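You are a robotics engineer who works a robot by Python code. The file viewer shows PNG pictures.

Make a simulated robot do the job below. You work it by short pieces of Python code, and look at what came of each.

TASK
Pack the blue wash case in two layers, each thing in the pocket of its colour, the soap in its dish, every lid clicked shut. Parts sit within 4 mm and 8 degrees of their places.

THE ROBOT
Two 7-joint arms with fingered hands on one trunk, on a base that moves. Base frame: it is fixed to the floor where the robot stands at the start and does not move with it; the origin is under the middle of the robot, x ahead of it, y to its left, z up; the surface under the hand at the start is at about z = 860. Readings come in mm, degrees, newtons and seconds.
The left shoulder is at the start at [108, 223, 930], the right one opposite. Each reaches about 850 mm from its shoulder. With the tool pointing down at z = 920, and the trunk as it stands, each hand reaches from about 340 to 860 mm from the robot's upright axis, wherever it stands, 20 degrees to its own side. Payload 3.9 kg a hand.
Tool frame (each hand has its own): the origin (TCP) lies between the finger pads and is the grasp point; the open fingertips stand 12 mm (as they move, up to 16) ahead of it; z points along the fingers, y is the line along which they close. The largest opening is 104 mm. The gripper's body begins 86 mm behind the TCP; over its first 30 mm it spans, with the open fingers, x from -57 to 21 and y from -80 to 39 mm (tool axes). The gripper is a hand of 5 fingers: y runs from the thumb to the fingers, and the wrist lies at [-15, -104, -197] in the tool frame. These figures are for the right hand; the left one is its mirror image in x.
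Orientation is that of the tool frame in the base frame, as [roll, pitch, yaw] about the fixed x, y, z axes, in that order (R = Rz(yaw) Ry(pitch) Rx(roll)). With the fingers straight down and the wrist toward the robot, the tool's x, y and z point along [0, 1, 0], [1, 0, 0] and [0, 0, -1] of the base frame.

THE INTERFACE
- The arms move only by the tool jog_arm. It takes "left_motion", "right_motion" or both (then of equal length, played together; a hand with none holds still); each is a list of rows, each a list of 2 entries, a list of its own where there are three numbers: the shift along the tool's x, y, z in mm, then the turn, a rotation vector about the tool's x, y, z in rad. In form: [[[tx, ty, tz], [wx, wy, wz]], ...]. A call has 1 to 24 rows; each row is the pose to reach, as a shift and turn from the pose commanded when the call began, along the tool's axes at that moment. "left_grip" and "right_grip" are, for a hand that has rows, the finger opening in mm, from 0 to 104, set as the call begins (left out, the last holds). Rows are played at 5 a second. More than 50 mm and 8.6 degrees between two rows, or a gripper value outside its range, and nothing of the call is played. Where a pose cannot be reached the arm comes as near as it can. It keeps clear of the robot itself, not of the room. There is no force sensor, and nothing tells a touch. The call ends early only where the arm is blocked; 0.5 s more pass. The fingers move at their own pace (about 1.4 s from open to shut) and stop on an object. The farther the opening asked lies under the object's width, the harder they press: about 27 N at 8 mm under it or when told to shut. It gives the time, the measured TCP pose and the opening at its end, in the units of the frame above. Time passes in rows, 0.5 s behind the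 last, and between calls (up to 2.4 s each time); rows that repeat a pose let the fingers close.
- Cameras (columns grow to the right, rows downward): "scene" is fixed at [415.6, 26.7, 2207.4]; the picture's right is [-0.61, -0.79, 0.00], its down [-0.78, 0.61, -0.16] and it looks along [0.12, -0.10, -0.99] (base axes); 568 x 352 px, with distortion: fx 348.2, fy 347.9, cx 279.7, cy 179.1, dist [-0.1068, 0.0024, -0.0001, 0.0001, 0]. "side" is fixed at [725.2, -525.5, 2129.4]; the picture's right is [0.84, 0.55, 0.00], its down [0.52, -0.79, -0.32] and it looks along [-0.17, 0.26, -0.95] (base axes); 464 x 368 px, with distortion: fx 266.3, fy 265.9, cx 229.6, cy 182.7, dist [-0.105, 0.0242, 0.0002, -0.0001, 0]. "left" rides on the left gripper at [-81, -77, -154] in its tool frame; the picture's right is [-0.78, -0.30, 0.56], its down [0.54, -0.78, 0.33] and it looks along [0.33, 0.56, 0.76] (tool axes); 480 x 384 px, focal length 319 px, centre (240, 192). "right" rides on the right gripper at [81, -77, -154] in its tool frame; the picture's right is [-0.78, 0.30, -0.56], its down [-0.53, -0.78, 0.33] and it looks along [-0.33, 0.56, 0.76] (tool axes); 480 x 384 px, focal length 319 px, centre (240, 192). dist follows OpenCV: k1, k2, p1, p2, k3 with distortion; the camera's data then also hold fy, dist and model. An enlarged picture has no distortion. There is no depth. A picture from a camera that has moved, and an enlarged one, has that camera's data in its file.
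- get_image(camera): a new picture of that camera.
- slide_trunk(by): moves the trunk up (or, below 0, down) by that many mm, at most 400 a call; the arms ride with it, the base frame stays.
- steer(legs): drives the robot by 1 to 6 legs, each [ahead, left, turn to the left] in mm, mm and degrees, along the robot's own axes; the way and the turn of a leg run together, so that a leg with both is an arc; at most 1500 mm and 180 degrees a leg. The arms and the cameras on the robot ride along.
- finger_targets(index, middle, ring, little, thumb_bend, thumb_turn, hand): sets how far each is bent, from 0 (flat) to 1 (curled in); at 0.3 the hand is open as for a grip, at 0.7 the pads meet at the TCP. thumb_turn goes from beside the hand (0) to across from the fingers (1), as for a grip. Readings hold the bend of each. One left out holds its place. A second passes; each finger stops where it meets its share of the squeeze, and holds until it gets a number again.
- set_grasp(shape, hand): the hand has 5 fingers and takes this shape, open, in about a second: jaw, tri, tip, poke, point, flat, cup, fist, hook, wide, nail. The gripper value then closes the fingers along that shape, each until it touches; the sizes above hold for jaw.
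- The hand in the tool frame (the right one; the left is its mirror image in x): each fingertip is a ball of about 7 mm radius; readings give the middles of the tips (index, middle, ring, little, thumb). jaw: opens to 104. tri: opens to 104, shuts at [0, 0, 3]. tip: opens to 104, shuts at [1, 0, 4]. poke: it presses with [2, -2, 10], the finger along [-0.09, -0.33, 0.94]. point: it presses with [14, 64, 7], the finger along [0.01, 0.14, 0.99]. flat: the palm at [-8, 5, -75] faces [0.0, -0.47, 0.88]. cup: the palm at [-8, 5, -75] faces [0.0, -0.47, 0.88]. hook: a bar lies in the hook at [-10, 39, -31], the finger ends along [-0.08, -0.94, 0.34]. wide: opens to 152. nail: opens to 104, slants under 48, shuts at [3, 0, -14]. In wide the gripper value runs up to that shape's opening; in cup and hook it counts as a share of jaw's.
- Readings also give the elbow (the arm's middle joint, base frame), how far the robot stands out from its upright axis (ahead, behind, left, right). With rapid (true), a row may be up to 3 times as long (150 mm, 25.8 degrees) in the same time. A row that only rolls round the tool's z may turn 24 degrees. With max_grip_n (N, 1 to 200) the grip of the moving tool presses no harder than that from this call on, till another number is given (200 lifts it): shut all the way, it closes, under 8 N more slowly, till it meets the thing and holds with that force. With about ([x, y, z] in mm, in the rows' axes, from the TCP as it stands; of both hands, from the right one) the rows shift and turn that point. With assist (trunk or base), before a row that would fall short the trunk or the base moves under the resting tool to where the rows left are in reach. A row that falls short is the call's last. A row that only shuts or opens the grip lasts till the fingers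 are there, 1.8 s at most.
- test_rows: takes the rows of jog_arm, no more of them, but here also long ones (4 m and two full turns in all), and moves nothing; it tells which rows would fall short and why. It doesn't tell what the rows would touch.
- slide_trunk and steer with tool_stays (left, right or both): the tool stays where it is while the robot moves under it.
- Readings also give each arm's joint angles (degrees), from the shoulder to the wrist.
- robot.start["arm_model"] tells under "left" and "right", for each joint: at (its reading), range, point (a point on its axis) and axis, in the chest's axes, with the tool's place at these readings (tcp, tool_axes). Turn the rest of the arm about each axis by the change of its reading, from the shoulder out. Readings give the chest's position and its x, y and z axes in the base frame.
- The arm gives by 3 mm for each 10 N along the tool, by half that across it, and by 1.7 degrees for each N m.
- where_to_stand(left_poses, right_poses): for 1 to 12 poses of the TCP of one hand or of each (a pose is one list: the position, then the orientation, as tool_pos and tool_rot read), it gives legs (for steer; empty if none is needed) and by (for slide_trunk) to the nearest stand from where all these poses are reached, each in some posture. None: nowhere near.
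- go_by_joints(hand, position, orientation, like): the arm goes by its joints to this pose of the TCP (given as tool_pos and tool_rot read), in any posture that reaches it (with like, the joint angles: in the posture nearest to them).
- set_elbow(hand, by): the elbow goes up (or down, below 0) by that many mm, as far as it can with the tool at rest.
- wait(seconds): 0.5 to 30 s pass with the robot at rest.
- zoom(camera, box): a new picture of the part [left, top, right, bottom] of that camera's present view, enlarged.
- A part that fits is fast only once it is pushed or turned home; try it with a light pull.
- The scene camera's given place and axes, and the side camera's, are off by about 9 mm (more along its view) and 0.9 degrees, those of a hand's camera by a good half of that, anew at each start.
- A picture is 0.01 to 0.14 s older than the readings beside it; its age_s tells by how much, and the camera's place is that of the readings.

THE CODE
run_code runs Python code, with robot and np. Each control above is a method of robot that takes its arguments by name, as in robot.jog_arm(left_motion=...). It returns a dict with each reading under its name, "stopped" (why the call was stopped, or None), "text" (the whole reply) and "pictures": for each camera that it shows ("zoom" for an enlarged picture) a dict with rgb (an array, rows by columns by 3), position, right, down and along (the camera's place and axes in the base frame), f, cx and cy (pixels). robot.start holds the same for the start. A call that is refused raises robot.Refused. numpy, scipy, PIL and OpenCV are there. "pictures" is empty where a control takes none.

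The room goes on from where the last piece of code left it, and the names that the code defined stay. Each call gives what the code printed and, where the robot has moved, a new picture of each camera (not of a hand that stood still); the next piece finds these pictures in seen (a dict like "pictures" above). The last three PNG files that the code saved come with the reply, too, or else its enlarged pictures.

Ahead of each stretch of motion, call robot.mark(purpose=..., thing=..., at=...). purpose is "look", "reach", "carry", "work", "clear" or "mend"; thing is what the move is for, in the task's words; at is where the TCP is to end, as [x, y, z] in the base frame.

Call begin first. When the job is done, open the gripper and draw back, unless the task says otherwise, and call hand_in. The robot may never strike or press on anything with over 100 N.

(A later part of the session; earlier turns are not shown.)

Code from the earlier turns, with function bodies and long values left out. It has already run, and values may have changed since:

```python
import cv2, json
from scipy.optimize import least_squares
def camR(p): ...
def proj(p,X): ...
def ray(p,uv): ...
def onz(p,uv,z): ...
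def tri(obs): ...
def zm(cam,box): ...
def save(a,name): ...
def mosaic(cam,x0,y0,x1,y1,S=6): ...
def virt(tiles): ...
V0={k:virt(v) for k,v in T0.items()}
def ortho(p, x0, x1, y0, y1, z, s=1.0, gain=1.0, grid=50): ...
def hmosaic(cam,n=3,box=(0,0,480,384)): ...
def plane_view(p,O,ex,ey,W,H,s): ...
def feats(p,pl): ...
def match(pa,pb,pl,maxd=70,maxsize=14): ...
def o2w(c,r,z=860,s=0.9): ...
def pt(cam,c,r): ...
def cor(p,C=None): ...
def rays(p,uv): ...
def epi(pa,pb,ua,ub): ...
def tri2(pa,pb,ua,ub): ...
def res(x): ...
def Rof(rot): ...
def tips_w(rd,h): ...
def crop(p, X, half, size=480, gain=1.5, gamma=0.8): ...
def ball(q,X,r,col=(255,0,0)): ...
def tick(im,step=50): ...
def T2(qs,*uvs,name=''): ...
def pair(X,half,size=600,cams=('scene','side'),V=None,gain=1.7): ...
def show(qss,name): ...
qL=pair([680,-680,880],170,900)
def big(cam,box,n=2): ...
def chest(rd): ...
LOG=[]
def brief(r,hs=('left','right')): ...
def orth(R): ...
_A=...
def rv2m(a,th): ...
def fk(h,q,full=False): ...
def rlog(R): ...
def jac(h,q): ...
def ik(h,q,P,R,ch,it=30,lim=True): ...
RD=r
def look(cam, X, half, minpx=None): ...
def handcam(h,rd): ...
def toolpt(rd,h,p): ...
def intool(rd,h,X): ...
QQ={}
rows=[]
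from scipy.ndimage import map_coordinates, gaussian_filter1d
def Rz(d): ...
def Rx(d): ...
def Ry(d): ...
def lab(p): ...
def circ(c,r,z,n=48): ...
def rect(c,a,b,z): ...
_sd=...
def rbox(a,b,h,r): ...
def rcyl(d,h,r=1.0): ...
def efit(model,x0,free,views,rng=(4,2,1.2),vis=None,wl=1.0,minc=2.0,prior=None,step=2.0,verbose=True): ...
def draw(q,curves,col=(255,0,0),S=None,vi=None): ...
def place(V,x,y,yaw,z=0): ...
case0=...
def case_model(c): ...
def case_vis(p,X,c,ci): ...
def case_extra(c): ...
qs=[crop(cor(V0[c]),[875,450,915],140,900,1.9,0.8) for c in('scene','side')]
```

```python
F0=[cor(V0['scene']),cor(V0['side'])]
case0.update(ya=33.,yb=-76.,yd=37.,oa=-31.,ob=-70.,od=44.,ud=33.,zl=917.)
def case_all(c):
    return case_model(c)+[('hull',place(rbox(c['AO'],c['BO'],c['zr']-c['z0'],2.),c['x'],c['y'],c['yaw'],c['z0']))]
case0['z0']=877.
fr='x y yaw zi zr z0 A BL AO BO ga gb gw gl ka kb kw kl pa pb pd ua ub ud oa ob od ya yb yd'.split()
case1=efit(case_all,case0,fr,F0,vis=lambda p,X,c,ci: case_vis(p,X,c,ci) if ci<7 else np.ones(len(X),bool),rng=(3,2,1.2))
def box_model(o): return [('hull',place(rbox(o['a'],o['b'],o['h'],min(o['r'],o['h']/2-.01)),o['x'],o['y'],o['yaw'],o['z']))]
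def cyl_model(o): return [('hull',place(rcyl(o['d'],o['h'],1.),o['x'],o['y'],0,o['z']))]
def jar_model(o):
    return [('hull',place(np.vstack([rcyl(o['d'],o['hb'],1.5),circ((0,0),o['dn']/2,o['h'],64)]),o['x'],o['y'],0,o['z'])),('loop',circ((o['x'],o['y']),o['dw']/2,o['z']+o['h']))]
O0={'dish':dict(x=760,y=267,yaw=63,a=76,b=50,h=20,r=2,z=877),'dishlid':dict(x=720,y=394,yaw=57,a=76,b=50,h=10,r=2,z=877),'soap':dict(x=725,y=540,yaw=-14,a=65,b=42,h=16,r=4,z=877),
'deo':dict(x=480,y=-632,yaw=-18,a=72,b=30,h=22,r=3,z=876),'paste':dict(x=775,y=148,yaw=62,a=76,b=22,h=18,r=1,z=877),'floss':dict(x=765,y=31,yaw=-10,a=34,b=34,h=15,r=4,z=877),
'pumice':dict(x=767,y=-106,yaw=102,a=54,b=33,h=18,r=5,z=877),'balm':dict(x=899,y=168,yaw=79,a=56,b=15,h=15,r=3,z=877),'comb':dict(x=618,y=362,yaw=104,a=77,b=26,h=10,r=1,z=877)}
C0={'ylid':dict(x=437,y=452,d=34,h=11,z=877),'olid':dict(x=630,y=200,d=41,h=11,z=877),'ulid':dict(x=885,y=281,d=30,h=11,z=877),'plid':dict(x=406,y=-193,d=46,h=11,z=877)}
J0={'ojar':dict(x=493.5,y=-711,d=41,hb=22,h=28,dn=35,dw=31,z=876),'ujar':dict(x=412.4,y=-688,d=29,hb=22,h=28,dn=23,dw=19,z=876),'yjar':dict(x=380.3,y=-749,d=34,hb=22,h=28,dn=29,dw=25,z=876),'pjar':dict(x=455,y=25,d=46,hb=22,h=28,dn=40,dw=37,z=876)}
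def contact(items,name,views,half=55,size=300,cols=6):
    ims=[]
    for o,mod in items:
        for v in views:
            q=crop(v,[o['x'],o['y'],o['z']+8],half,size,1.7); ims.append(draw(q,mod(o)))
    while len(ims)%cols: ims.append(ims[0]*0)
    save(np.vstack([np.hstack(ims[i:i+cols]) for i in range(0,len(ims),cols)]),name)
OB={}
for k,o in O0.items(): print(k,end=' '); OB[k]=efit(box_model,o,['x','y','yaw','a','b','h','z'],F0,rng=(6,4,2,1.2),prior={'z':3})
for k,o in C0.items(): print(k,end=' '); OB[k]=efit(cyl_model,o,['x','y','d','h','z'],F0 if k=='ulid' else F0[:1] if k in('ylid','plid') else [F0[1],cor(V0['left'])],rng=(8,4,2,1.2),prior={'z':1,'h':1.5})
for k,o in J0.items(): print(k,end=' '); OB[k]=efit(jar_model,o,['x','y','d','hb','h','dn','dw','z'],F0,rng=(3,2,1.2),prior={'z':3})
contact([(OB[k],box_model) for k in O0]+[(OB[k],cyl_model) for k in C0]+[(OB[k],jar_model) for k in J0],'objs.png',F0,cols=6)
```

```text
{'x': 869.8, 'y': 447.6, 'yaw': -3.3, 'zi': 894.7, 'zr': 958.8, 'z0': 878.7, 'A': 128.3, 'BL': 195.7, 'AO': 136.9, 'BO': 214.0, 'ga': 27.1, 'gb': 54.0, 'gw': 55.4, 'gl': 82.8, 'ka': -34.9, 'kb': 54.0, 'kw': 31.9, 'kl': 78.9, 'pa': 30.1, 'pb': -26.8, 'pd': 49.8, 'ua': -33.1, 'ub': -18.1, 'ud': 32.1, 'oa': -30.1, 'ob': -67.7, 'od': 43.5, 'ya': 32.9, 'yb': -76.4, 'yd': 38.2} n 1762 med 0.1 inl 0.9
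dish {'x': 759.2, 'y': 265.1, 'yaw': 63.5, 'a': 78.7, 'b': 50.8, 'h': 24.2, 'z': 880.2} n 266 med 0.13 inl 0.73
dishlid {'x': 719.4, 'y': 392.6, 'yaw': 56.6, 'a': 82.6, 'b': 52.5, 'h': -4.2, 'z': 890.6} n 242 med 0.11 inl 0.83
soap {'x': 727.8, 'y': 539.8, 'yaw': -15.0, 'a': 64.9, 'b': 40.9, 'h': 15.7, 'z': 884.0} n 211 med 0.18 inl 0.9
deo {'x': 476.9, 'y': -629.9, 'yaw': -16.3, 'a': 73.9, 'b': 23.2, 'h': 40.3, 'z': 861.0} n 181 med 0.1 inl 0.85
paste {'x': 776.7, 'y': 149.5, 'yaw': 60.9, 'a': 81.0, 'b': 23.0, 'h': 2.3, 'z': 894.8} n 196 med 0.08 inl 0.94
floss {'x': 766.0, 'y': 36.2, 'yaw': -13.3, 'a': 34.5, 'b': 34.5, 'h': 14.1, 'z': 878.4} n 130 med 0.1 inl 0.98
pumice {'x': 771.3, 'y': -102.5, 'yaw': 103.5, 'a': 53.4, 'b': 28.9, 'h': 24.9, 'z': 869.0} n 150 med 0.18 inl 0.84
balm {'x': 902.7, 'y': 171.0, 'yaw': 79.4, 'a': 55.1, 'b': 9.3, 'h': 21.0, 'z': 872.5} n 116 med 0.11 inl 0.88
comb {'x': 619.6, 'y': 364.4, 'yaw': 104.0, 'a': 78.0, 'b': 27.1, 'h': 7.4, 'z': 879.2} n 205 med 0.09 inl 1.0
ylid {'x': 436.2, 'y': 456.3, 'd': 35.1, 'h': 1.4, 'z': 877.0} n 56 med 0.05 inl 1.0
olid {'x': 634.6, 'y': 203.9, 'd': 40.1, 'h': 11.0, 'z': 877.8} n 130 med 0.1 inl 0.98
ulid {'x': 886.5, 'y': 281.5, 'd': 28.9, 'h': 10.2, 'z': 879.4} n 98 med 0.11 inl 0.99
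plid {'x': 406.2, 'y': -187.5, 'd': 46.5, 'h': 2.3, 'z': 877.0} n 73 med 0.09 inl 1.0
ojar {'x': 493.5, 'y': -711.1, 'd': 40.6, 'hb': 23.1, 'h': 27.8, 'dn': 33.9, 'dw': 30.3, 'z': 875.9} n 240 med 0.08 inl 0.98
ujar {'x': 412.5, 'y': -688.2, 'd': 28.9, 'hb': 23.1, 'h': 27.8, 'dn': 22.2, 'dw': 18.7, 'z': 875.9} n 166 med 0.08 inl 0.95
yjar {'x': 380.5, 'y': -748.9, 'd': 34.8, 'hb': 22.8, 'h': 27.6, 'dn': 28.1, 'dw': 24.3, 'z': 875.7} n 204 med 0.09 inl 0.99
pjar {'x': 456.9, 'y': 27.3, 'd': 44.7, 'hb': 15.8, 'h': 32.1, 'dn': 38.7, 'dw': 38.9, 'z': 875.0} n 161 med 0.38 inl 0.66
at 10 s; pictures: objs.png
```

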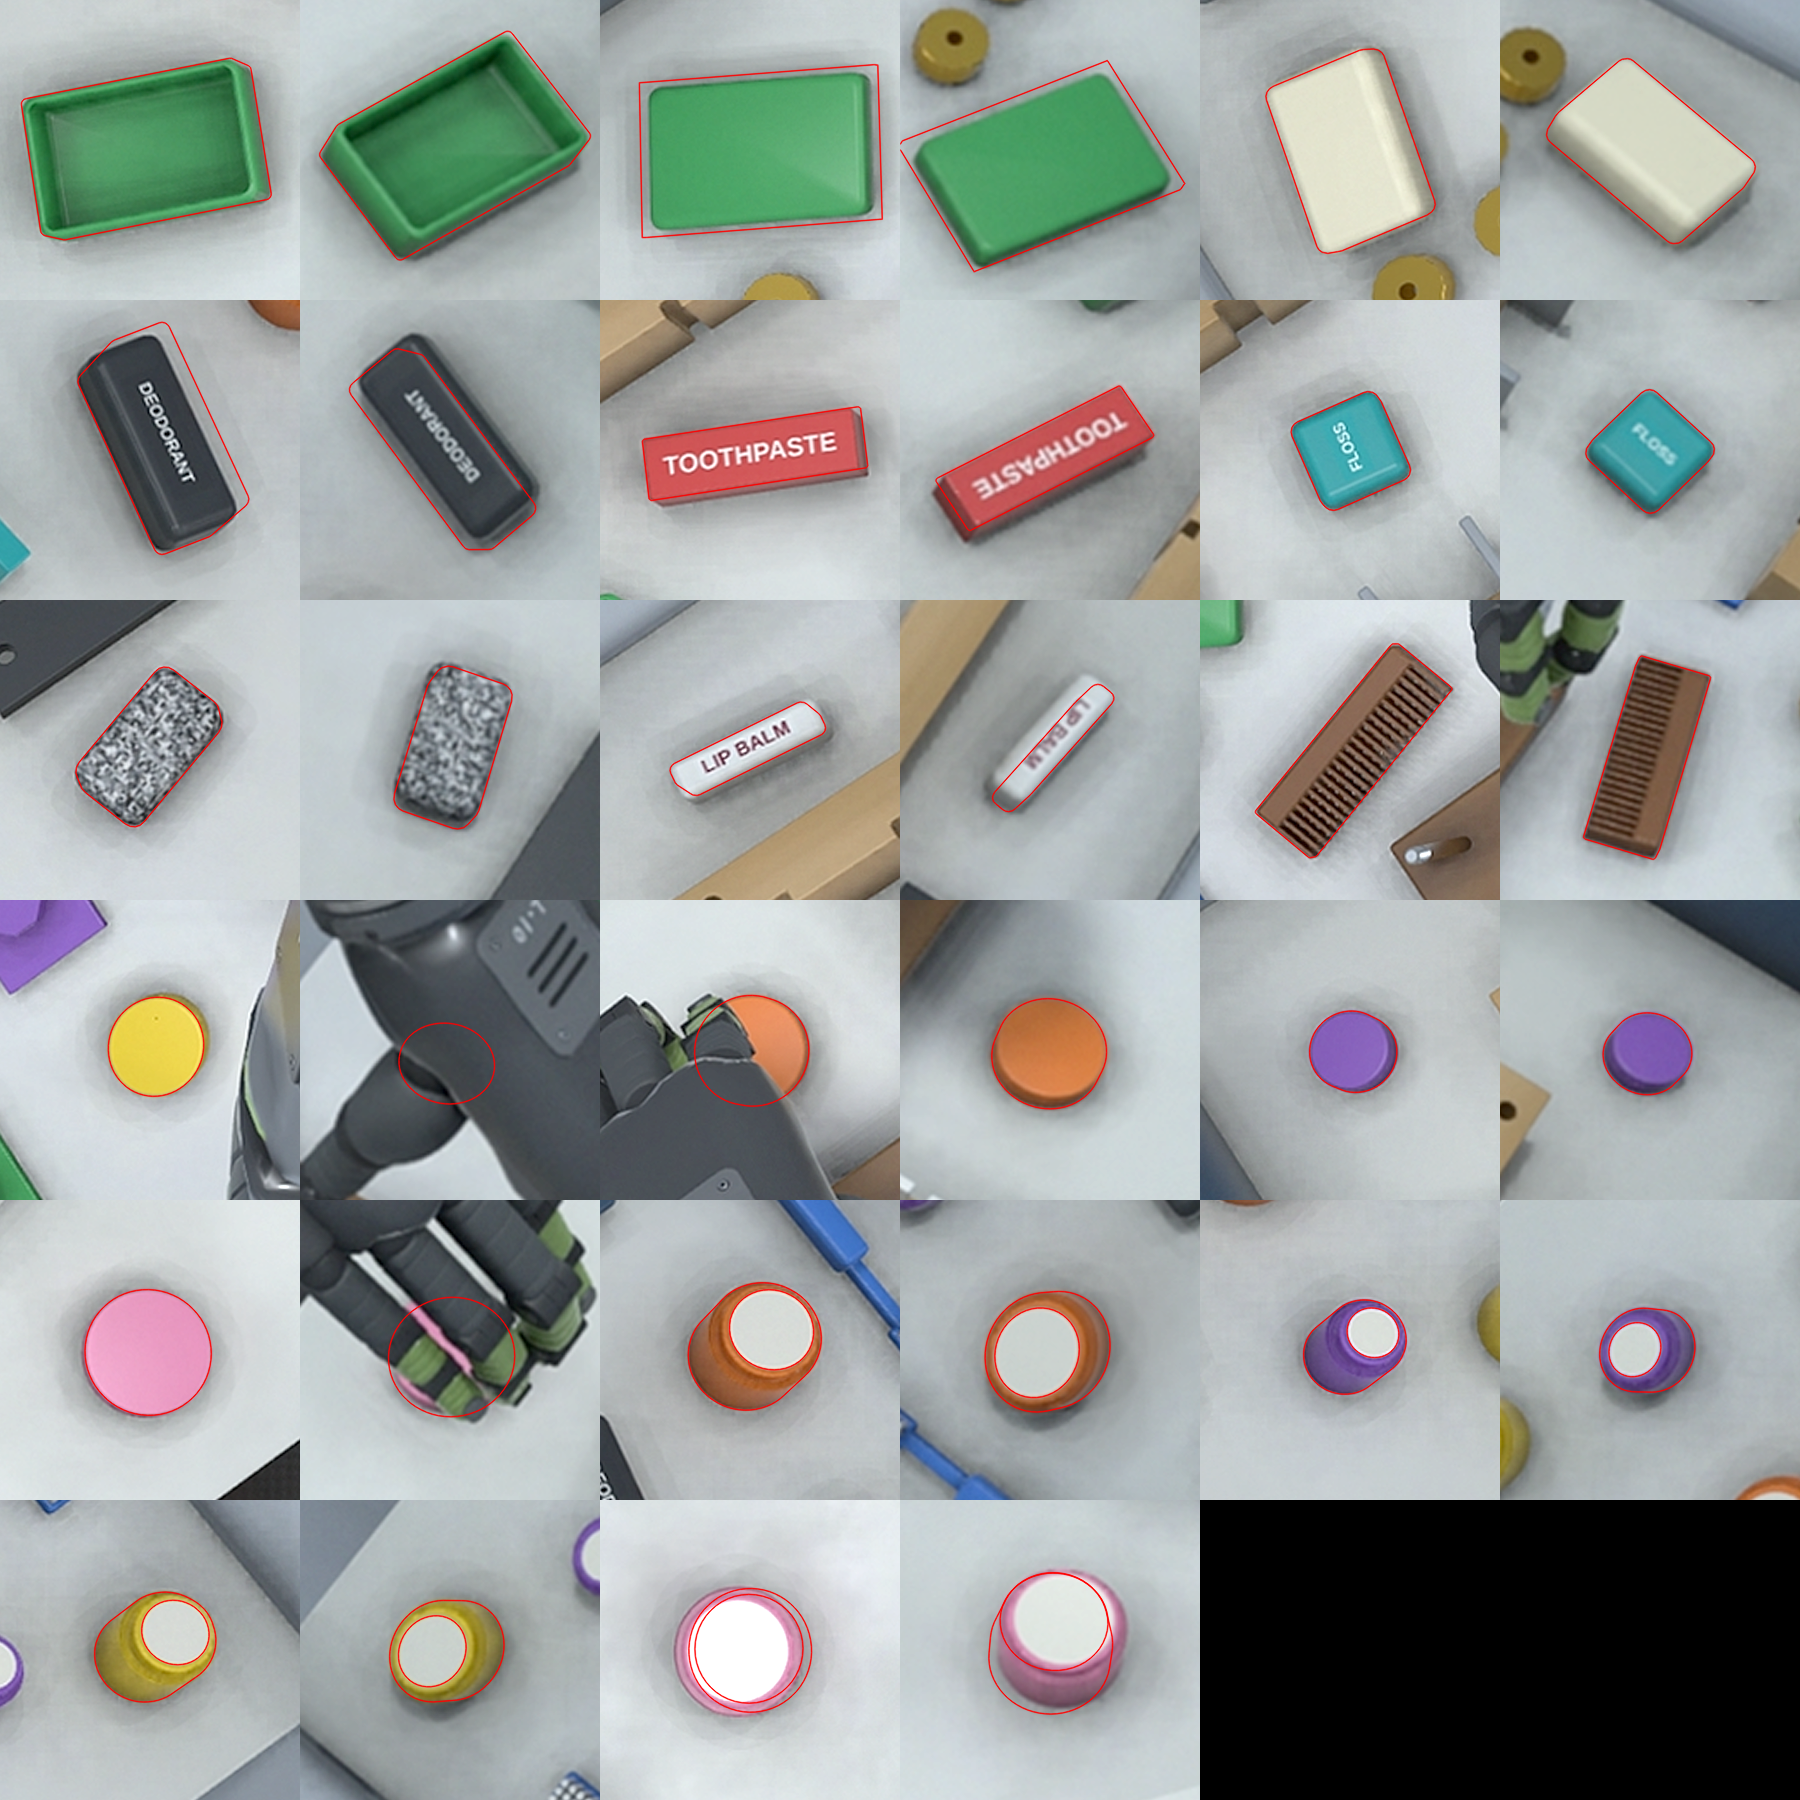

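```python
def chain(pts,rs,n=4):
    out=[]
    for i in range(len(pts)-1):
        for s_ in np.linspace(0,1,n,endpoint=False): out.append(np.r_[np.array(pts[i])*(1-s_)+np.array(pts[i+1])*s_,rs[i]*(1-s_)+rs[i+1]*s_])
    out.append(np.r_[pts[-1],rs[-1]]); return out
def hand_spheres(h,w,shape='tip'):
    t=w/2+7; u=(58.4-t)/51.4; L=lambda a,b:np.array(a)*(1-u)+np.array(b)*u; dz=np.array([0,0,4*u*(1-u)*3])
    S=chain([np.array([0.5,t,2.3+1.7*u])+dz,L([2.5,50,-19],[2.5,19,-14])+dz*.8,L([5,42,-42],[5,27,-38])+dz*.4,[11,24,-76]],[7,8.5,9.5,12])
    S+=chain([np.array([0,-t,2+1*u])+dz,L([1,-55,-23],[1,-19,-18])+dz*.8,L([2,-46,-52],[2,-30,-48]),L([3,-38,-72],[3,-32,-70]),[3,-30,-92]],[7,8.7,11,16,18])
    S+=chain([[-9.5,-4,-48],[-9.5,0,-35],[-9.5,27,-37],[-9,26,-76]],[7,8.5,9.5,11],3)
    S+=chain([[-25.3,-7,-56],[-26,-1,-40],[-27,25,-40],[-28,24,-77]],[7,8.5,9.5,11],3)
    S+=chain([[-36,-8,-62],[-40,-2,-48],[-45,19,-50],[-47,18,-82]],[7,8.5,9.5,11],3)
    for x in(5,-18,-40): S+=chain([[x,20,-82],[x*.8-3,-15,-105],[x*.5-7,-45,-125]],[18,19,24],3)
    S+=chain([[-15,-55,-132],[-15,-80,-165],[-15,-104,-197]],[36,42,60],2)
    S+=chain([[20,-80,-160],[84,-80,-160]],[12,12],3)+[np.array([88,-85,-165,26])]
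    S=np.array(S,float)
    if h=='left': S[:,0]*=-1
    return S
def sd_box(P,c,half,yaw=0):
    Q=abs((P-c)@Rz(yaw))-half; return np.linalg.norm(np.maximum(Q,0),axis=-1)+np.minimum(Q.max(-1),0)
def sd_cyl(P,c,r,z0,z1):
    Q=np.stack([np.linalg.norm(P[...,:2]-c,axis=-1)-r,abs(P[...,2]-(z0+z1)/2)-(z1-z0)/2],-1); return np.linalg.norm(np.maximum(Q,0),axis=-1)+np.minimum(Q.max(-1),0)
CK=dict(case1)
JD={'y':34.8,'o':40.6,'u':28.9,'p':46.4}
def case_sd(P,present=''):  # case frame, z from table
    c=CK; A2=c['A']/2;B2=102.7;L2=c['BL']/2; D=[]
    for s_ in(1,-1):
        D+= [sd_box(P,[s_*(A2+2),0,40],[2,107,40]),sd_box(P,[0,s_*(B2+2),40],[69,2,40]),sd_box(P,[0,s_*(L2+3),20],[A2,3,20])]
    D.append(sd_box(P,[0,0,8],[A2,B2,8])); D.append(P[...,2])
    for k in present:
        if k in JD: D.append(sd_cyl(P,np.array([c[k+'a'],c[k+'b']]),JD[k]/2,0,38.5))
        if k=='g': D.append(sd_box(P,[c['ga'],c['gb'],19],[25.7,39.5,19]))
        if k=='k': D.append(sd_box(P,[c['ka'],c['kb'],13],[14,37.5,13.5]))
    return np.min(D,0)
def Rtool(psi,lean=0,pitch=0):
    # psi: heading of tool y (fingers side); lean: about closing axis, + leans the hand to the left of the heading; pitch: + leans the hand to the finger side
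    R0=np.array([[0,1.,0],[1,0,0],[0,0,-1]])
    return Rz(psi)@Ry(pitch)@Rx(-lean)@R0
def clear_case(h,c3,R,w,present='',off=(0,0,0)):
    S=hand_spheres(h,w); mid=(S[0,:3]+S[13,:3])/2
    P=np.array(c3)+(S[:,:3]-mid+off)@R.T
    return min((case_sd(P+[0,0,dz],present)-S[:,3]).min() for dz in(0,10,25))
for k,pres in (('y',''),('o','y'),('p','yo'),('u','yop')):
    for h in('left','right'):
        best=[]
        for psi in range(-100,101,5):
            b=max((clear_case(h,[CK[k+'a'],CK[k+'b'],36],Rtool(psi,l,pi_),JD[k]+3,pres),l,pi_) for l in range(-40,41,5) for pi_ in(-8,0,8))
            best.append((round(b[0],1),psi,b[1],b[2]))
        print(k,h,[b for b in sorted(best,key=lambda b:b[1]) if b[0]>max(best)[0]-2.5])
```

```text
y left [(np.float64(0.0), 20, 40, -8), (np.float64(0.8), 25, 30, -8), (np.float64(1.9), 30, 25, -8), (np.float64(0.1), 35, 40, 8)]
y right [(np.float64(-0.8), 15, 40, -8), (np.float64(0.1), 20, 25, -8), (np.float64(1.0), 25, 20, -8), (np.float64(1.6), 30, 40, -8), (np.float64(-0.2), 35, 40, 8)]
o left [(np.float64(2.7), -45, 30, 8), (np.float64(4.5), -40, 30, 8), (np.float64(3.9), -35, 40, 8), (np.float64(2.6), -30, 40, 8), (np.float64(2.5), 40, -5, 8), (np.float64(3.2), 45, 0, 8)]
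o right [(np.float64(3.1), -45, 30, 8), (np.float64(4.9), -40, 30, 8), (np.float64(3.7), -35, 35, 8)]
p left [(np.float64(5.9), -50, -15, -8), (np.float64(6.7), 50, 10, -8), (np.float64(7.8), 55, 35, 8)]
p right [(np.float64(6.7), -50, -10, -8), (np.float64(7.0), 50, 20, -8), (np.float64(7.5), 55, 40, 8)]
u left [(np.float64(6.6), -50, 25, 8), (np.float64(8.3), -45, 25, 8), (np.float64(7.0), -40, 30, 8), (np.float64(6.7), 40, -30, 8), (np.float64(8.1), 45, -30, 8), (np.float64(8.9), 50, -10, 8), (np.float64(7.4), 55, -10, 8)]
u right [(np.float64(7.1), -50, 15, 8), (np.float64(8.0), -45, 40, -8), (np.float64(6.7), -40, 40, -8), (np.float64(7.0), 40, -30, 8), (np.float64(8.3), 45, -25, 8), (np.float64(8.6), 50, -15, 8), (np.float64(7.3), 55, -5, 8)]
at 10 s; pictures: none, as the robot has not moved
```

```python
def pt2(cam,c,r): return proj(V0[cam],o2w(c,r))[0]
def TO(a,b,n=''):
    X,e=tri([(F0[0],pt2('scene',*a)),(F0[1],pt2('side',*b))]); print(n,X.round(0),np.round(e,1)); return X
BRD=[TO(a,b,'board') for a,b in [((882,289),(750,375)),((1347,215),(1215,303)),((1262,408),(1249,424)),((887,466),(879,482))]]
TO((670,373),(663,400),'pin FR');TO((662,523),(657,541),'pin NR');TO((698,367),(692,385),'mould FR');TO((691,554),(688,568),'mould NR')
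TO((722,218),(701,244),'white plate far');TO((718,360),(697,383),'white near');TO((806,231),(785,257),'grey far')
TO((623,99),(601,126),'bar L hole');TO((806,108),(782,136),'bar R hole');TO((1384,62),(1354,93),'bar2 L');TO((1568,71),(1535,103),'bar2 R')
TO((1333,337),(1309,360),'teal1 far');TO((1337,460),(1314,484),'teal1 near');TO((1563,145),(1528,175),'teal2 far');TO((1547,268),(1516,294),'teal2 near')
TO((749,65),(741,85),'black1 L');TO((891,69),(882,90),'black1 R');TO((898,127),(888,147),'black2 L');TO((1041,132),(1029,153),'black2 R')
for n,c in [('base',(853,311)),('base',(1224,256)),('strut top',(930,313)),('strut top',(1154,277))]: print(n,onz(F0[1],pt2('side',*c),882).round(0))
for n,a,b in [('lid FL',(70,383),(831,384)),('lid FR',(357,186),(616,711)),('lid NR',(708,623),(164,343)),('lid NL',(417,827),(386,38)),('handle',(402,481),(493,366))]: T2(qL,a,b,name=n)
save(ortho(F0[0],300,1000,-850,650,890,1.15,1.5,50),'o.png')
```

```text
board [ 610.  -47. 1134.] [0.3 0.3]
board [ 673. -450. 1134.] [0.1 0.1]
board [ 529. -472.  883.] [0.6 0.6]
board [466. -69. 883.] [0. 0.]
pin FR [561. 161. 897.] [4.8 4.8]
pin NR [403. 173. 884.] [1.7 1.7]
mould FR [572. 134. 884.] [0.9 0.9]
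mould NR [371. 143. 875.] [0.5 0.5]
white plate far [725. 106. 919.] [0.1 0.1]
white near [577. 111. 917.] [0.7 0.7]
grey far [711.  18. 918.] [0.2 0.2]
bar L hole [848. 209. 923.] [0.2 0.2]
bar R hole [838.  18. 925.] [0.2 0.2]
bar2 L [ 884. -583.  921.] [0.2 0.2]
bar2 R [ 874. -773.  920.] [0.5 0.5]
teal1 far [ 601. -536.  908.] [0.5 0.5]
teal1 near [ 470. -541.  910.] [0.8 0.8]
teal2 far [ 797. -766.  924.] [0.5 0.5]
teal2 near [ 671. -755.  916.] [0.6 0.6]
black1 L [897.  79. 887.] [0.2 0.2]
black1 R [892. -73. 886.] [0.1 0.1]
black2 L [829. -81. 888.] [0.3 0.3]
black2 R [ 823. -233.  889.] [0.1 0.1]
base [652. -41. 882.]
base [ 712. -444.  882.]
strut top [ 650. -124.  882.]
strut top [ 689. -368.  882.]
lid FL [ 787.4 -581.4  885.5] [0. 0.]
lid FR [ 781.9 -717.6  886.2] [0.1 0.1]
lid NR [ 567.5 -708.5  885.4] [0.2 0.2]
lid NL [ 573.3 -572.2  884.5] [0.1 0.1]
handle [ 677.  -644.6  904.5] [0.6 0.6]
at 10 s; pictures: o.png
```

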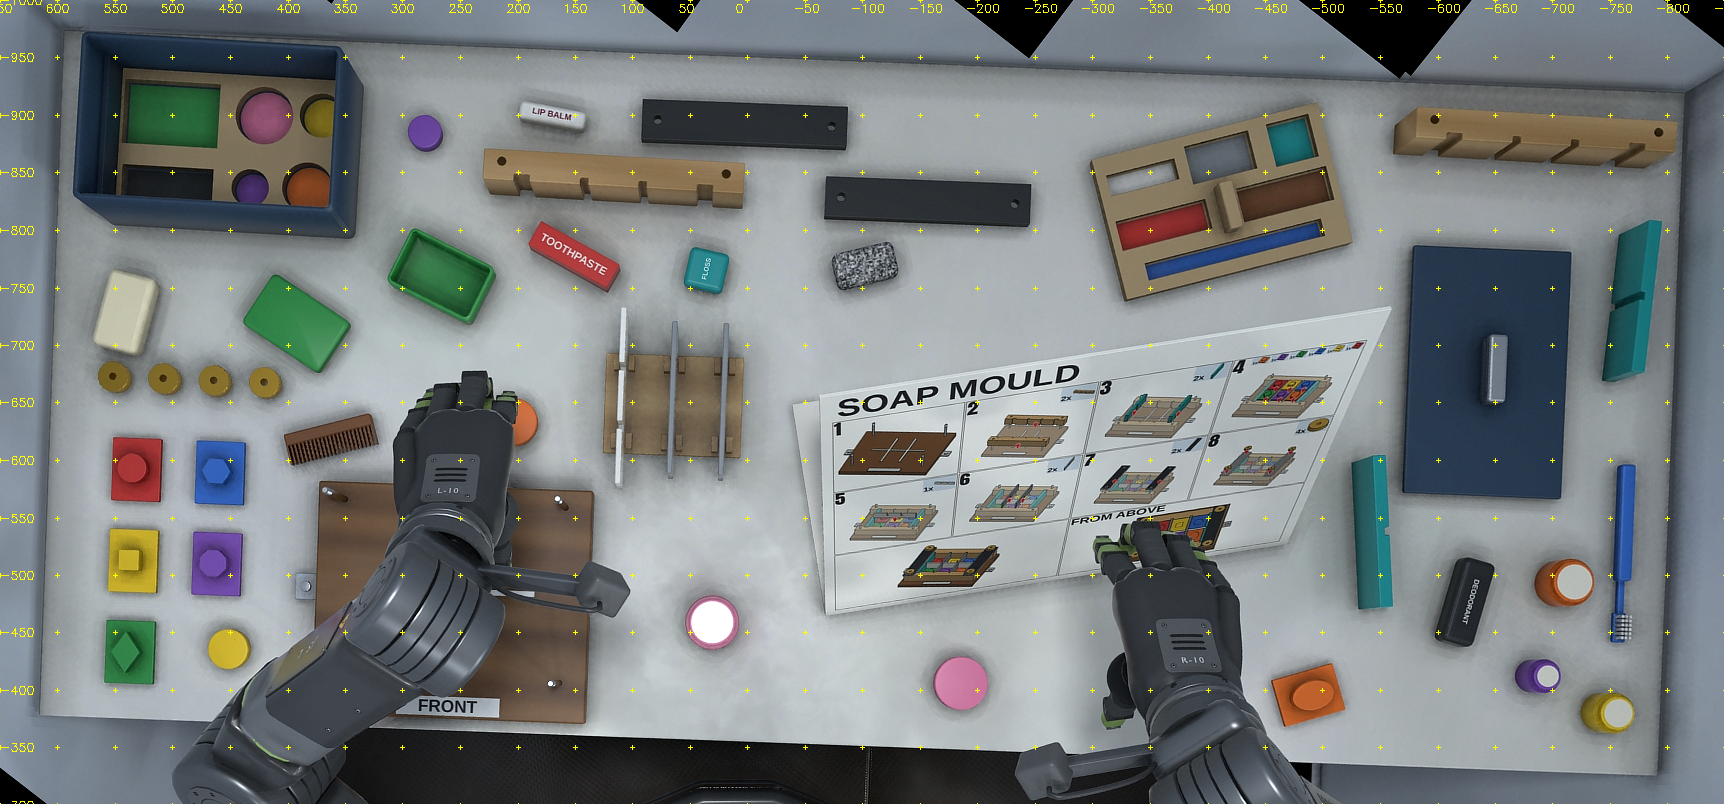

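```python
ZT=878.
OBS={'mould':([475,255,ZT+9],[103,120,9],-2.3),'pin1':([560,163,ZT+45],[5,5,45],0),'pin2':([404,168,ZT+45],[5,5,45],0),'pin3':([567,345,ZT+45],[5,5,45],0),'pin4':([411,350,ZT+45],[5,5,45],0),
'rack':([649,63,ZT+22],[78,50,22],-2),'rackbase':([647,63,ZT+6],[46,62,6],-2),'bar1':([843,113,ZT+23],[15,113,23],-3),'bar2':([879,-678,ZT+23],[15,113,23],-3),'teal1':([536,-539,ZT+22],[67,10,22],-2),'teal2':([734,-760,ZT+22],[67,9,22],-5),
'black1':([894,3,ZT+5],[19,90,5],-2),'black2':([826,-157,ZT+5],[19,90,5],-2),'tilesR':([553,495,ZT+7],[70,62,7],0),'tileG':([433,537,ZT+7],[28,22,7],0),'tileO':([395,-487,ZT+7],[22,28,7],15),'nuts':([669,485,ZT+7],[15,81,7],-2),'bbase':([590,-256,ZT+3],[95,205,3],8.8),
'caseF':([936,444,ZT+41],[3,107,41],-3.3),'caseN':([803.6,451.4,ZT+41],[3,107,41],-3.3),'caseL':([875.8,552.2,ZT+41],[68,3,41],-3.3),'caseR':([863.8,343,ZT+41],[68,3,41],-3.3)}
bx=BRD[1]-BRD[0];bw=np.linalg.norm(bx);bx/=bw; by=BRD[3]-BRD[0];by-=bx*(by@bx);bh=np.linalg.norm(by);by/=bh; BR=np.array([bx,by,np.cross(bx,by)]);BC=np.mean(BRD,0)
def plane_d(P,a,b):
    d=np.array(b,float)-a; d/=np.linalg.norm(d); return (P[:,0]-a[0])*(-d[1])+(P[:,1]-a[1])*d[0]
def world_d(P,skip=()):
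    D={'wallL':plane_d(P,(975,602),(378,622)),'wallR':np.where(P[:,0]>-200,plane_d(P,(326,-803),(923,-825)),999),'wallB':plane_d(P,(923,-825),(975,602))}
    f=-plane_d(P,(378,622),(326,-803)); z=P[:,2]-ZT; D['table']=np.where(f>0,np.hypot(f,np.maximum(z,0)),z)
    Q=abs((P-BC)@BR.T)-[bw/2+2,bh/2+2,4]; D['board']=np.linalg.norm(np.maximum(Q,0),axis=1)+np.minimum(Q.max(1),0)
    D['struts']=sd_box(P,[625,-252,ZT+70],[45,150,70],8.8)
    for k,(c,hf,yw) in OBS.items(): D[k]=sd_box(P,c,hf,yw)
    for k in skip: D.pop(k,None)
    return D
def arm_spheres(h,q,ch):
    _,_,pts,_=fk(h,q,True); W=ch[0]+pts@ch[1].T+ch[1]@[4.,0,0]
    return np.array(chain([W[2],W[3],W[4],W[5]],[58,68,52,56],3)+[np.r_[W[3],73]]),W
CMD={};QJ={};GRIP={'left':104,'right':104}
def sync(r,hs=('left','right')):
    for h in hs: CMD[h]=(np.array(r[h+'_tool_pos'],float),Rof(r[h+'_tool_rot']))
def smooth_path(P0,R0,wps,blend=40):
    # wps: (P,R[,blend]); returns dense list
    nodes=[(np.array(P0,float),R0,0)]+[(np.array(w[0],float),w[1],w[2] if len(w)>2 else blend) for w in wps]
    def lerp(a,b,s): return (a[0]*(1-s)+b[0]*s,a[1]@cv2.Rodrigues(rlog(a[1].T@b[1])*s)[0])
    def dist(a,b): return max(np.linalg.norm(a[0]-b[0]),np.linalg.norm(rlog(a[1].T@b[1]))*335,1e-6)
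    out=[nodes[0][:2]]
    for i in range(1,len(nodes)):
        if i==len(nodes)-1 or nodes[i][2]==0: segs=[nodes[i][:2]]
        else:
            a=lerp(nodes[i],nodes[i-1],min(.5,nodes[i][2]/dist(nodes[i],nodes[i-1]))); b=lerp(nodes[i],nodes[i+1],min(.5,nodes[i][2]/dist(nodes[i],nodes[i+1])))
            segs=[lerp(lerp(a,nodes[i],s),lerp(nodes[i],b,s),s) for s in np.linspace(0,1,9)]
        out+=segs
    cum=np.r_[0,np.cumsum([dist(out[i],out[i+1]) for i in range(len(out)-1)])]
    def at(s):
        j=min(len(out)-2,np.searchsorted(cum,s,side='right')-1); return lerp(out[j],out[j+1],(s-cum[j])/(cum[j+1]-cum[j]))
    return at,cum[-1]
def profile(L,vmax=46,v0=14,v1=8,acc=14):
    n=1
    while True:
        i=np.arange(n); v=np.minimum(vmax,np.minimum(v0+acc*i,v1+acc*0.8*i[::-1]))
        if v.sum()>=L: return np.cumsum(v)/v.sum()*L
        n+=1
def plan(h,wps,start=None,**kw):
    P0,R0=start or CMD[h]; at,L=smooth_path(P0,R0,wps,kw.pop('blend',40)); return [at(s) for s in profile(L,**kw)]
def simulate(h,poses,q=None,ch=None,w=None,skip=(),held=None,start=None,pr=True):
    q=np.array(RD[h+'_joint angles'] if q is None else q,float); ch=ch or chest(RD); ch=(ch[0]+ch[1]@[4.,0,0],ch[1]); HS=hand_spheres(h,GRIP[h] if w is None else w)
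    if held is not None: HS=np.vstack([HS,held])
    best={}; emax=0; marg=999; prev=start or CMD[h]; Ws=[]
    for i,(P,R) in enumerate(poses):
        for s_ in(.5,1):
            Pi=prev[0]*(1-s_)+P*s_; Ri=prev[1]@cv2.Rodrigues(rlog(prev[1].T@R)*s_)[0]
            q,e=ik(h,q,Pi,Ri,ch); emax=max(emax,e); rg=_A[h][5]; marg=min(marg,np.min(np.minimum(q-rg[:,0],rg[:,1]-q)))
            S,W=arm_spheres(h,q,(ch[0]-ch[1]@[4.,0,0],ch[1])); Hs=np.c_[Pi+HS[:,:3]@Ri.T,HS[:,3]]
            for nm,SS in(('arm',S),('hand',Hs)):
                D=world_d(SS[:,:3],skip); Pc=(SS[:,:3]-ch[0])@ch[1]; D['chest']=sd_box(Pc,[15,0,-25],[98,150,130]); D['head']=sd_box(Pc,[60,0,260],[90,110,70])
                if nm=='arm': D['chest'][:3]=999
                for k,d in D.items():
                    m=(d-SS[:,3]).min()
                    if m<best.get((nm,k),(999,0))[0]: best[nm,k]=(m,i)
        prev=(P,R); Ws.append(np.vstack([S,Hs]))
    lo=sorted(best.items(),key=lambda kv:kv[1][0])[:5]
    if pr: print(h,'rows',len(poses),'ikerr %.1f jm %.0f'%(emax,marg),'q',q.round(0),'elb',W[3].round(0),'|',', '.join('%s-%s %.0f@%d'%(k[0],k[1],v[0],v[1]) for k,v in lo))
    return dict(q=q,err=emax,marg=marg,best=best,S=Ws,W=W)
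def torows(h,poses):
    P0,R0=CMD[h]; return [[(R0.T@(P-P0)).round(2).tolist(),rlog(R0.T@R).round(5).tolist()] for P,R in poses]
def after(r):
    global RD
    RD=r; LOG.append(r)
def run(left=None,right=None,lg=None,rg=None,resync=False,quiet=False,**kw):
    pl={h:list(p) for h,p in(('left',left),('right',right)) if p is not None}; n=max(len(p) for p in pl.values())
    for p in pl.values(): p+= [p[-1]]*(n-len(p))
    k=int(np.ceil(n/24)); edges=np.linspace(0,n,k+1).round().astype(int)
    for j in range(k):
        a={h+'_motion':torows(h,p[edges[j]:edges[j+1]]) for h,p in pl.items()}
        if j==0:
            if lg is not None: a['left_grip']=float(lg); GRIP['left']=lg
            if rg is not None: a['right_grip']=float(rg); GRIP['right']=rg
        r=robot.jog_arm(**a,**kw); after(r)
        for h,p in pl.items(): CMD[h]=p[edges[j+1]-1]
        if r['stopped'] or 'short' in r['text']:
            print('!!',r['stopped'],[l for l in r['text'].split('\n') if 'short' in l or 'block' in l or 'stop' in l]); sync(r,list(pl)); break
    for h in pl:
        e=np.array(r[h+'_tool_pos'])-CMD[h][0]; er=np.degrees(rlog(Rof(r[h+'_tool_rot'])@CMD[h][1].T))
        if not quiet: print('t',r['clock'],h,r[h+'_tool_pos'],'err',e.round(1),er.round(1),'w',r[h+'_gripper_width'],'q',np.round(r[h+'_joint angles']),'elb',np.round(r[h+'_elbow']),'chest z',r['chest position'][2])
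    return r
def chest_at(x,y,hd=0,dz=0): return (Rz(hd)@[-28.,-1.5,0]+[x,y,1240.6+dz],Rz(hd)@chest(RD)[1] if abs(RD['robot x, y, heading'][2])<.5 else Rz(hd))
sync(RD)
YL=np.array([436.,452,ZT+8]); YJ=np.array([380.5,-749,ZT+13])
RL=Rtool(45,25,-5); RR=Rtool(-30,15)
pL=plan('left',[(YL+[0,0,130],RL),(YL+[0,0,50],RL)]); pR=plan('right',[([400,-600,1080],Rtool(-20,12),120),(YJ+[0,0,120],RR),(YJ+[0,0,60],RR)])
sL=simulate('left',pL+[(YL,RL)],w=50); sR=simulate('right',pR+[(YJ,RR)],w=50)
```

```text
left rows 13 ikerr 0.1 jm 23 q [ 62.  85. -97. 110.  12. -39. 126.] elb [  55.  547. 1215.] | hand-table -7@12, arm-wallL 10@7, hand-tileG 14@12, hand-tilesR 15@12, hand-mould 43@12
right rows 17 ikerr 0.2 jm 10 q [  97.   83. -131.   65. -110.   28. -149.] elb [  72. -547. 1234.] | hand-table -0@16, hand-wallR 11@14, arm-wallR 81@14, hand-teal1 126@16, hand-tileO 130@16
at 10 s; pictures: none, as the robot has not moved
```

```python
def mid_tool(h,w): 
    S=hand_spheres(h,w); return (S[0,:3]+S[13,:3])/2
def G(h,X,R,w): return np.array(X,float)-R@mid_tool(h,w)
def swivel(h,P,R,ch,q0=None,step=6,n=22):
    ch2=(ch[0]+ch[1]@[4.,0,0],ch[1]); q,e=ik(h,RD[h+'_joint angles'] if q0 is None else q0,P,R,ch2,it=80,lim=False); out=[]
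    if e>1: return out
    for sg in(-1,1):
        qq=q.copy(); prev=None; lst=[]
        for i in range(n):
            J=jac(h,qq)[2]; nv=np.linalg.svd(J)[2][-1]
            if prev is None: nv*=sg*np.sign(nv[2])
            elif nv@prev<0: nv=-nv
            prev=nv; qq,e=ik(h,qq+nv*step,P,R,ch2,lim=False); lst.append(qq.copy())
        out=lst[::-1]+[q] if sg<0 else out+lst
    res=[]
    for qq in out:
        rg=_A[h][5]; m=np.min(np.minimum(qq-rg[:,0],rg[:,1]-qq)); S,W=arm_spheres(h,qq,ch); D=world_d(S[:,:3]); Pc=(S[:,:3]-ch[0])@ch[1]; D['chest']=sd_box(Pc,[15,0,-25],[98,150,130]); D['chest'][:3]=999
        k=min(D,key=lambda k:(D[k]-S[:,3]).min()); res.append((qq,m,W[3],k,(D[k]-S[:,3]).min()))
    return res
def report(name,h,P,R,ch):
    rs=[r for r in swivel(h,P,R,ch) if r[1]>3 and r[4]>25]
    if not rs: print(name,'none'); return
    z=[r[2][2] for r in rs]; b=max(rs,key=lambda r:min(r[1],r[4]))
    print(name,'elbow z ok %d..%d'%(min(z),max(z)),'best',b[0].round(0),b[2].round(0),'jm %d'%b[1],b[3],'%d'%b[4], 'zs',sorted(set((np.array(z)//40*40).astype(int).tolist())))
KL={'case y':([898,370,914],Rtool(27,25,-6)),'case o':([836,382,914],Rtool(42,0,6)),'case p':([898,419,914],Rtool(47,10,-6)),'soap':([728,540,890],Rtool(-15)),'dishlid':([720,393,886],Rtool(-33)),'ulid':([886,281,886],Rtool(0)),'olid':([635,204,886],Rtool(0)),'capA':([530,50,912],Rtool(-30,25)),'capB':([665,280,912],Rtool(0,25)),'pumice':([771,-102,890],Rtool(-77)),'balm':([902,171,890],Rtool(-10))}
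for b in ((270,0),(270,60)):
    print('base',b)
    for k,(P,R) in KL.items(): report(k,'left',P,R,chest_at(*b))
    for k,(P,R) in {'capA':([530,50,895],Rtool(70,15)),'capB':([665,280,895],Rtool(60,15)),'ojar':([493,-711,895],Rtool(-30,15)),'brush':([545,-765,886],Rtool(-90,0))}.items(): report('R '+k,'right',P,R,chest_at(*b))
for b in ((0,0),(100,0),(100,-50),(270,0)):
    print('base',b); report('ylid','left',YL,RL,chest_at(*b)); report('R yjar','right',YJ,RR,chest_at(*b))
```

```text
base (270, 0)
case y elbow z ok 1039..1264 best [ 41.  47. -39.  76.  43. -44.  54.] [ 447.  455. 1077.] jm 68 caseN 69 zs [1000, 1040, 1080, 1120, 1160, 1200, 1240]
case o elbow z ok 1040..1294 best [ 81.  51. -97.  80.  54. -68.  82.] [ 501.  464. 1201.] jm 47 wallL 80 zs [1040, 1080, 1120, 1160, 1200, 1240, 1280]
case p elbow z ok 1041..1270 best [ 74.  49. -90.  72.  39. -57.  92.] [ 502.  458. 1175.] jm 57 caseN 78 zs [1040, 1080, 1120, 1160, 1200, 1240]
soap none
dishlid elbow z ok 1016..1123 best [ 11.  54.  -7.  94.  72. -65. -28.] [ 340.  486. 1053.] jm 49 wallL 64 zs [1000, 1040, 1080, 1120]
ulid elbow z ok 1053..1272 best [ 66.  43. -78.  74.  51. -50.  41.] [ 516.  431. 1140.] jm 65 caseR 77 zs [1040, 1080, 1120, 1160, 1200, 1240]
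olid elbow z ok 1037..1267 best [ 18.  51. -43. 132.  18. -81.  58.] [ 363.  468. 1038.] jm 11 pin4 32 zs [1000, 1040, 1080, 1120, 1160, 1200, 1240]
capA elbow z ok 1040..1265 best [ 23.  51. -56. 139.  37. -58.  51.] [ 377.  465. 1041.] jm 5 pin4 28 zs [1040, 1080, 1120, 1160, 1200, 1240]
capB elbow z ok 1039..1114 best [ -7.  52.  -0. 119.  58. -57.  31.] [ 280.  481. 1039.] jm 24 pin3 63 zs [1000, 1040, 1080]
pumice elbow z ok 1055..1265 best [ 73.   8. -91.  67.  91. -45. -24.] [ 596.  250. 1145.] jm 31 board 105 zs [1040, 1080, 1120, 1160, 1200, 1240]
balm elbow z ok 1007..1271 best [ 73.  31. -88.  69.  55. -47.  40.] [ 560.  375. 1154.] jm 54 wallB 102 zs [1000, 1040, 1080, 1120, 1160, 1200, 1240]
R capA elbow z ok 1259..1259 best [  96.    5. -130.  131. -160.   59.  -98.] [ 611. -236. 1259.] jm 3 board 28 zs [1240]
R capB none
R ojar elbow z ok 1126..1327 best [  82.  112. -114.   96. -132.   31. -140.] [ 179. -535. 1247.] jm 31 wallR 123 zs [1120, 1160, 1200, 1240, 1280, 1320]
R brush elbow z ok 1223..1242 best [  12.   93.  -47.   75. -122.   52.  -84.] [ 296. -552. 1243.] jm 41 wallR 93 zs [1200, 1240]
base (270, 60)
case y elbow z ok 1006..1274 best [ 37.  39. -32.  81.  31. -53.  57.] [ 454.  480. 1042.] jm 61 wallL 66 zs [1000, 1040, 1080, 1200, 1240]
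case o elbow z ok 1022..1299 best [  84.   45. -101.   83.   55.  -71.   91.] [ 525.  502. 1208.] jm 44 wallL 42 zs [1000, 1040, 1080, 1120, 1160, 1200, 1240, 1280]
case p elbow z ok 1022..1276 best [ 66.  44. -77.  76.  31. -67.  93.] [ 511.  497. 1143.] jm 47 wallL 47 zs [1000, 1040, 1080, 1120, 1160, 1200, 1240]
soap none
dishlid elbow z ok 993..1029 best [ 11.  42.  -3. 101.  58. -73. -23.] [ 350.  501. 1005.] jm 41 wallL 49 zs [960, 1000]
ulid elbow z ok 1044..1275 best [ 69.  38. -84.  76.  47. -52.  51.] [ 538.  466. 1145.] jm 60 caseR 77 zs [1040, 1080, 1120, 1160, 1200, 1240]
olid elbow z ok 1007..1288 best [ 24.  40. -52. 131.  12. -90.  61.] [ 400.  482. 1008.] jm 13 pin4 27 zs [1000, 1040, 1080, 1120, 1160, 1200, 1240, 1280]
capA elbow z ok 1017..1288 best [ 31.  39. -67. 136.  29. -65.  61.] [ 426.  475. 1017.] jm 8 pin4 26 zs [1000, 1040, 1080, 1120, 1160, 1200, 1240, 1280]
capB elbow z ok 979..1018 best [ -1.  37.  -3. 124.  45. -70.  33.] [296. 480. 979.] jm 20 pin4 47 zs [960, 1000]
pumice elbow z ok 1055..1251 best [ 71.  -2. -87.  56.  87. -47. -24.] [ 592.  250. 1135.] jm 20 board 104 zs [1040, 1080, 1120, 1160, 1200, 1240]
balm elbow z ok 1007..1270 best [ 73.  24. -89.  68.  51. -50.  47.] [ 577.  397. 1151.] jm 47 wallB 102 zs [1000, 1040, 1080, 1120, 1160, 1200, 1240]
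R capA elbow z ok 1005..1028 best [  41.   34.  -81.  138. -160.   75. -160.] [ 469. -332. 1029.] jm 3 board 28 zs [1000]
R capB elbow z ok 1245..1259 best [  93.  -17. -122.   83. -130.   45. -117.] [ 591.  -52. 1246.] jm 5 board 32 zs [1240]
R ojar elbow z ok 1197..1308 best [  21.  105.  -76.   81. -123.    8. -129.] [ 264. -485. 1306.] jm 41 wallR 123 zs [1160, 1200, 1240, 1280]
R brush elbow z ok 1203..1232 best [  62.   86.  -94.   56. -114.   47. -100.] [ 320. -490. 1219.] jm 50 wallR 93 zs [1200]
base (0, 0)
ylid elbow z ok 1095..1136 best [-15.  64.  -1. 110.  23. -48.  88.] [  -5.  516. 1096.] jm 33 wallL 45 zs [1080, 1120]
R yjar elbow z ok 1180..1240 best [  90.   83. -123.   65. -111.   29. -150.] [  69. -548. 1229.] jm 22 wallR 81 zs [1160, 1200, 1240]
base (100, 0)
ylid none
R yjar elbow z ok 1136..1288 best [  14.  101.  -61.   81. -122.   17. -131.] [ 112. -549. 1285.] jm 41 wallR 81 zs [1120, 1160, 1200, 1240, 1280]
base (100, -50)
ylid elbow z ok 1186..1303 best [ 52. 101. -99. 116.  -8. -29. 143.] [  79.  497. 1264.] jm 27 wallL 61 zs [1160, 1200, 1240, 1280]
R yjar elbow z ok 1094..1306 best [  87.  104. -116.   93. -134.   35. -135.] [  54. -597. 1235.] jm 30 wallR 81 zs [1080, 1120, 1160, 1200, 1240, 1280]
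base (270, 0)
ylid elbow z ok 1214..1313 best [  72.  127. -136.  133.  -42.  -28.  152.] [ 102.  492. 1286.] jm 10 wallL 66 zs [1200, 1240, 1280]
R yjar elbow z ok 1250..1314 best [  61.  119. -112.   92. -133.    8. -135.] [ 155. -520. 1303.] jm 28 wallR 81 zs [1240, 1280]
at 10 s; pictures: none, as the robot has not moved
```

```python
def chest_at(x,y,hd=0,dz=0): return (Rz(hd)@[-28.,-1.5,0]+[x,y,1240.6+dz],Rz(hd))
def ik_sw(h,P,R,ch,sw,q0=None):
    # IK with elbow swivel sw (deg above horizontal-outward)
    ch2=(ch[0]+ch[1]@[4.,0,0],ch[1]); q=np.array(q0 if q0 is not None else ([70,50,-85,85,50,-60,60] if h=='left' else [80,60,-95,90,-110,50,-120]),float)
    q,e=ik(h,q,P,R,ch2,it=60,lim=False)
    if e>1: return None
    for i in range(12):
        s0=swv(h,q)
        if abs(s0-sw)<1.5: break
        nv=np.linalg.svd(jac(h,q)[2])[2][-1]; g=(swv(h,q+nv*.1)-s0)/.1
        q,e=ik(h,q+nv*np.clip((sw-s0)/g,-25,25),P,R,ch2,lim=False)
    return q if e<1 else None
def swv(h,q):
    pts=fk(h,q,True)[2]; a=pts[5]-pts[1]; a/=np.linalg.norm(a); e=pts[3]-pts[1]; o=np.cross([0,0,1.],a)*(1 if h=='left' else -1); o/=np.linalg.norm(o); u=np.cross(a,o)*(1 if h=='left' else -1)
    return np.degrees(np.arctan2(e@u,e@o))
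def score(h,q,ch):
    if q is None: return -99,-99,'reach'
    rg=_A[h][5]; m=np.min(np.minimum(q-rg[:,0],rg[:,1]-q)); S,W=arm_spheres(h,q,ch); D=world_d(S[:,:3]); Pc=(S[:,:3]-ch[0])@ch[1]; D['chest']=sd_box(Pc,[15,0,-25],[98,150,130]); D['chest'][:3]=999
    k=min(D,key=lambda k:(D[k]-S[:,3]).min()); return m,(D[k]-S[:,3]).min(),k
print(swv('left',RD['left_joint angles']),swv('right',RD['right_joint angles']))
KK=[('left',k,*KL[k]) for k in('case y','case o','case p','ulid','olid','dishlid','soap','pumice')]+[('left','capA',[530,50,912],Rtool(-30,25)),('left','capF',[430,-70,912],Rtool(-60,25)),('left','ylid',YL,RL),('right','capA',[530,50,895],Rtool(50,10)),('right','capF',[430,-70,895],Rtool(60,10)),('right','ojar',[493,-711,895],Rtool(-30,15)),('right','yjar',YJ,RR),('right','brush',[545,-765,886],Rtool(-90,0))]
print(' '*16,' '.join('%-8s'%(h[0]+k[:7]) for h,k,_,_ in KK))
for b in [(220,0,-15),(200,0,-20),(200,-50,-20),(200,-50,-30),(170,0,-30),(170,-50,-35),(240,-50,-15),(240,-80,-20),(200,-100,-30),(100,-50,-20),(60,-50,-10)]:
    ch=chest_at(*b); row=[]
    for h,k,P,R in KK:
        m,c,_=score(h,ik_sw(h,P,R,ch,25),ch); row.append('%3d/%-4d'%(m,c))
    print('%-16s'%(str(b),),' '.join(row))
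```

```text
-7.259852184025149 2.756058289227834
                 lcase y  lcase o  lcase p  lulid    lolid    ldishlid lsoap    lpumice  lcapA    lcapF    lylid    rcapA    rcapF    rojar    ryjar    rbrush  
(220, 0, -15)     31/69    20/95    27/78    26/77     5/72    49/24    24/-24   28/102    3/79     7/74   -12/111   16/64    -4/34    19/123   18/81    35/93  
(200, 0, -20)     30/69    17/101   27/78    27/77     2/72    47/32    24/-24   28/102    3/79     7/81   -16/111   16/64     0/61    25/123   18/81    31/93  
(200, -50, -20)   36/69    17/108   29/78    28/77    12/72    34/79     6/-24   28/99   -12/79     2/75   -13/111    7/64     3/44    21/123   -4/81    32/93  
(200, -50, -30)    9/69    51/108   25/78    23/77     7/72    28/90    22/-24   24/105    0/79    -2/62   -27/112    0/57     8/48    25/123   25/81    31/93  
(170, 0, -30)     60/69     7/108   26/78    27/77    10/72    31/48    24/-24   28/102  -12/79     4/88   -26/111    8/64    13/99    19/123   13/81   -99/-99 
(170, -50, -35)    7/69    52/108   41/78    40/77    10/72    27/94    19/-24   24/102    2/79    -1/88   -31/112   -3/64    16/73    28/123   26/81   -99/-99 
(240, -50, -15)   30/69    15/108   27/78    25/77   -12/72    40/67    14/-24   27/105    0/79     0/45   -13/111    9/51    -2/1      7/123   28/81    28/93  
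(240, -80, -20)   43/69     1/108   26/78    24/77     7/72    31/94    15/-24   24/106    0/79    -4/42   -18/111    1/32     1/-3    12/100   23/81    28/93  
(200, -100, -30)  -5/69    53/108   58/78    40/77    11/72    26/94     9/-24   23/101    2/79    -4/84   -24/111   -7/44    10/23    25/99    17/81    30/93  
(100, -50, -20)    6/70    30/108  -99/-99   13/77     4/72    25/94   -99/-99   18/69     8/79    15/102    6/111    6/64    19/138   28/123   25/81   -99/-99 
(60, -50, -10)   -99/-99  -99/-99  -99/-99  -99/-99   23/72    15/94   -99/-99  -99/-99   18/79    20/102   17/73    15/64    19/145   28/123   25/81   -99/-99
at 10 s; pictures: none, as the robot has not moved
```

```python
def sim_base(b1,n=10,stay=('left','right'),pr=True):
    b0=np.array(RD['robot x, y, heading']); out={}
    for h in('left','right'):
        q=np.array(RD[h+'_joint angles']); mn=(999,'')
        for s_ in np.linspace(0,1,n):
            b=b0*(1-s_)+np.array(b1)*s_; ch=chest_at(*b,dz=RD['chest position'][2]-1240.6)
            if h in stay: q,e=ik(h,q,*CMD[h],(ch[0]+ch[1]@[4.,0,0],ch[1])); P,R=CMD[h]
            else: P,R=fk(h,q); P=ch[0]+ch[1]@(P+[4.,0,0]); R=ch[1]@R; e=0
            m,c,k=score(h,q,ch); HS=hand_spheres(h,GRIP[h]); D=world_d(P+HS[:,:3]@R.T); kk=min(D,key=lambda k:(D[k]-HS[:,3]).min())
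            mn=min(mn,(c,'arm-'+k),((D[kk]-HS[:,3]).min(),'hand-'+kk))
        if pr: print(h,'q',q.round(0),'err %.1f jm %d'%(e,m),mn,P.round(0))
        out[h]=(q,(P,R))
    return out,ch
o,ch=sim_base((60,-60,-8))
for psi in (30,45):
    RL=Rtool(psi,25,-5); PL=G('left',YL,RL,46)
    pL=plan('left',[(PL+[0,0,130],RL),(PL,RL)]); sL=simulate('left',pL,q=o['left'][0],ch=ch,w=48)
RR=Rtool(-35,15); PR=G('right',YJ,RR,46)
pR=plan('right',[([400,-600,1080],Rtool(-20,12),120),(PR+[0,0,120],RR),(PR,RR)]);sR=simulate('right',pR,q=o['right'][0],ch=ch,w=48)
```

```text
left q [ 96.  69. -76. 118.  70. -85.  56.] err 0.0 jm 25 (np.float64(116.0445150168056), 'arm-wallL') [ 549.  182. 1147.]
right q [ 122.   46.  -98.  125.  -98.   78. -107.] err 0.0 jm 19 (np.float64(130.61005811344347), 'hand-board') [ 442. -244. 1181.]
left rows 13 ikerr 0.1 jm 17 q [  98.  116. -130.  106.   55.  -13.   59.] elb [  22.  474. 1209.] | hand-table -1@12, hand-tilesR 13@12, hand-tileG 18@12, hand-mould 52@11, hand-pin4 71@7
left rows 13 ikerr 0.1 jm 13 q [ 104.  118. -134.  113.   21.  -28.   99.] elb [  13.  470. 1193.] | hand-table -1@12, hand-tilesR 18@12, hand-tileG 18@12, hand-mould 46@12, hand-pin4 67@8
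right rows 18 ikerr 0.1 jm 16 q [  98.   83. -128.   86. -132.   42. -126.] elb [  55. -612. 1237.] | hand-table 6@17, hand-wallR 12@14, arm-wallR 89@17, hand-teal1 121@17, hand-head 132@0
at 10 s; pictures: none, as the robot has not moved
```

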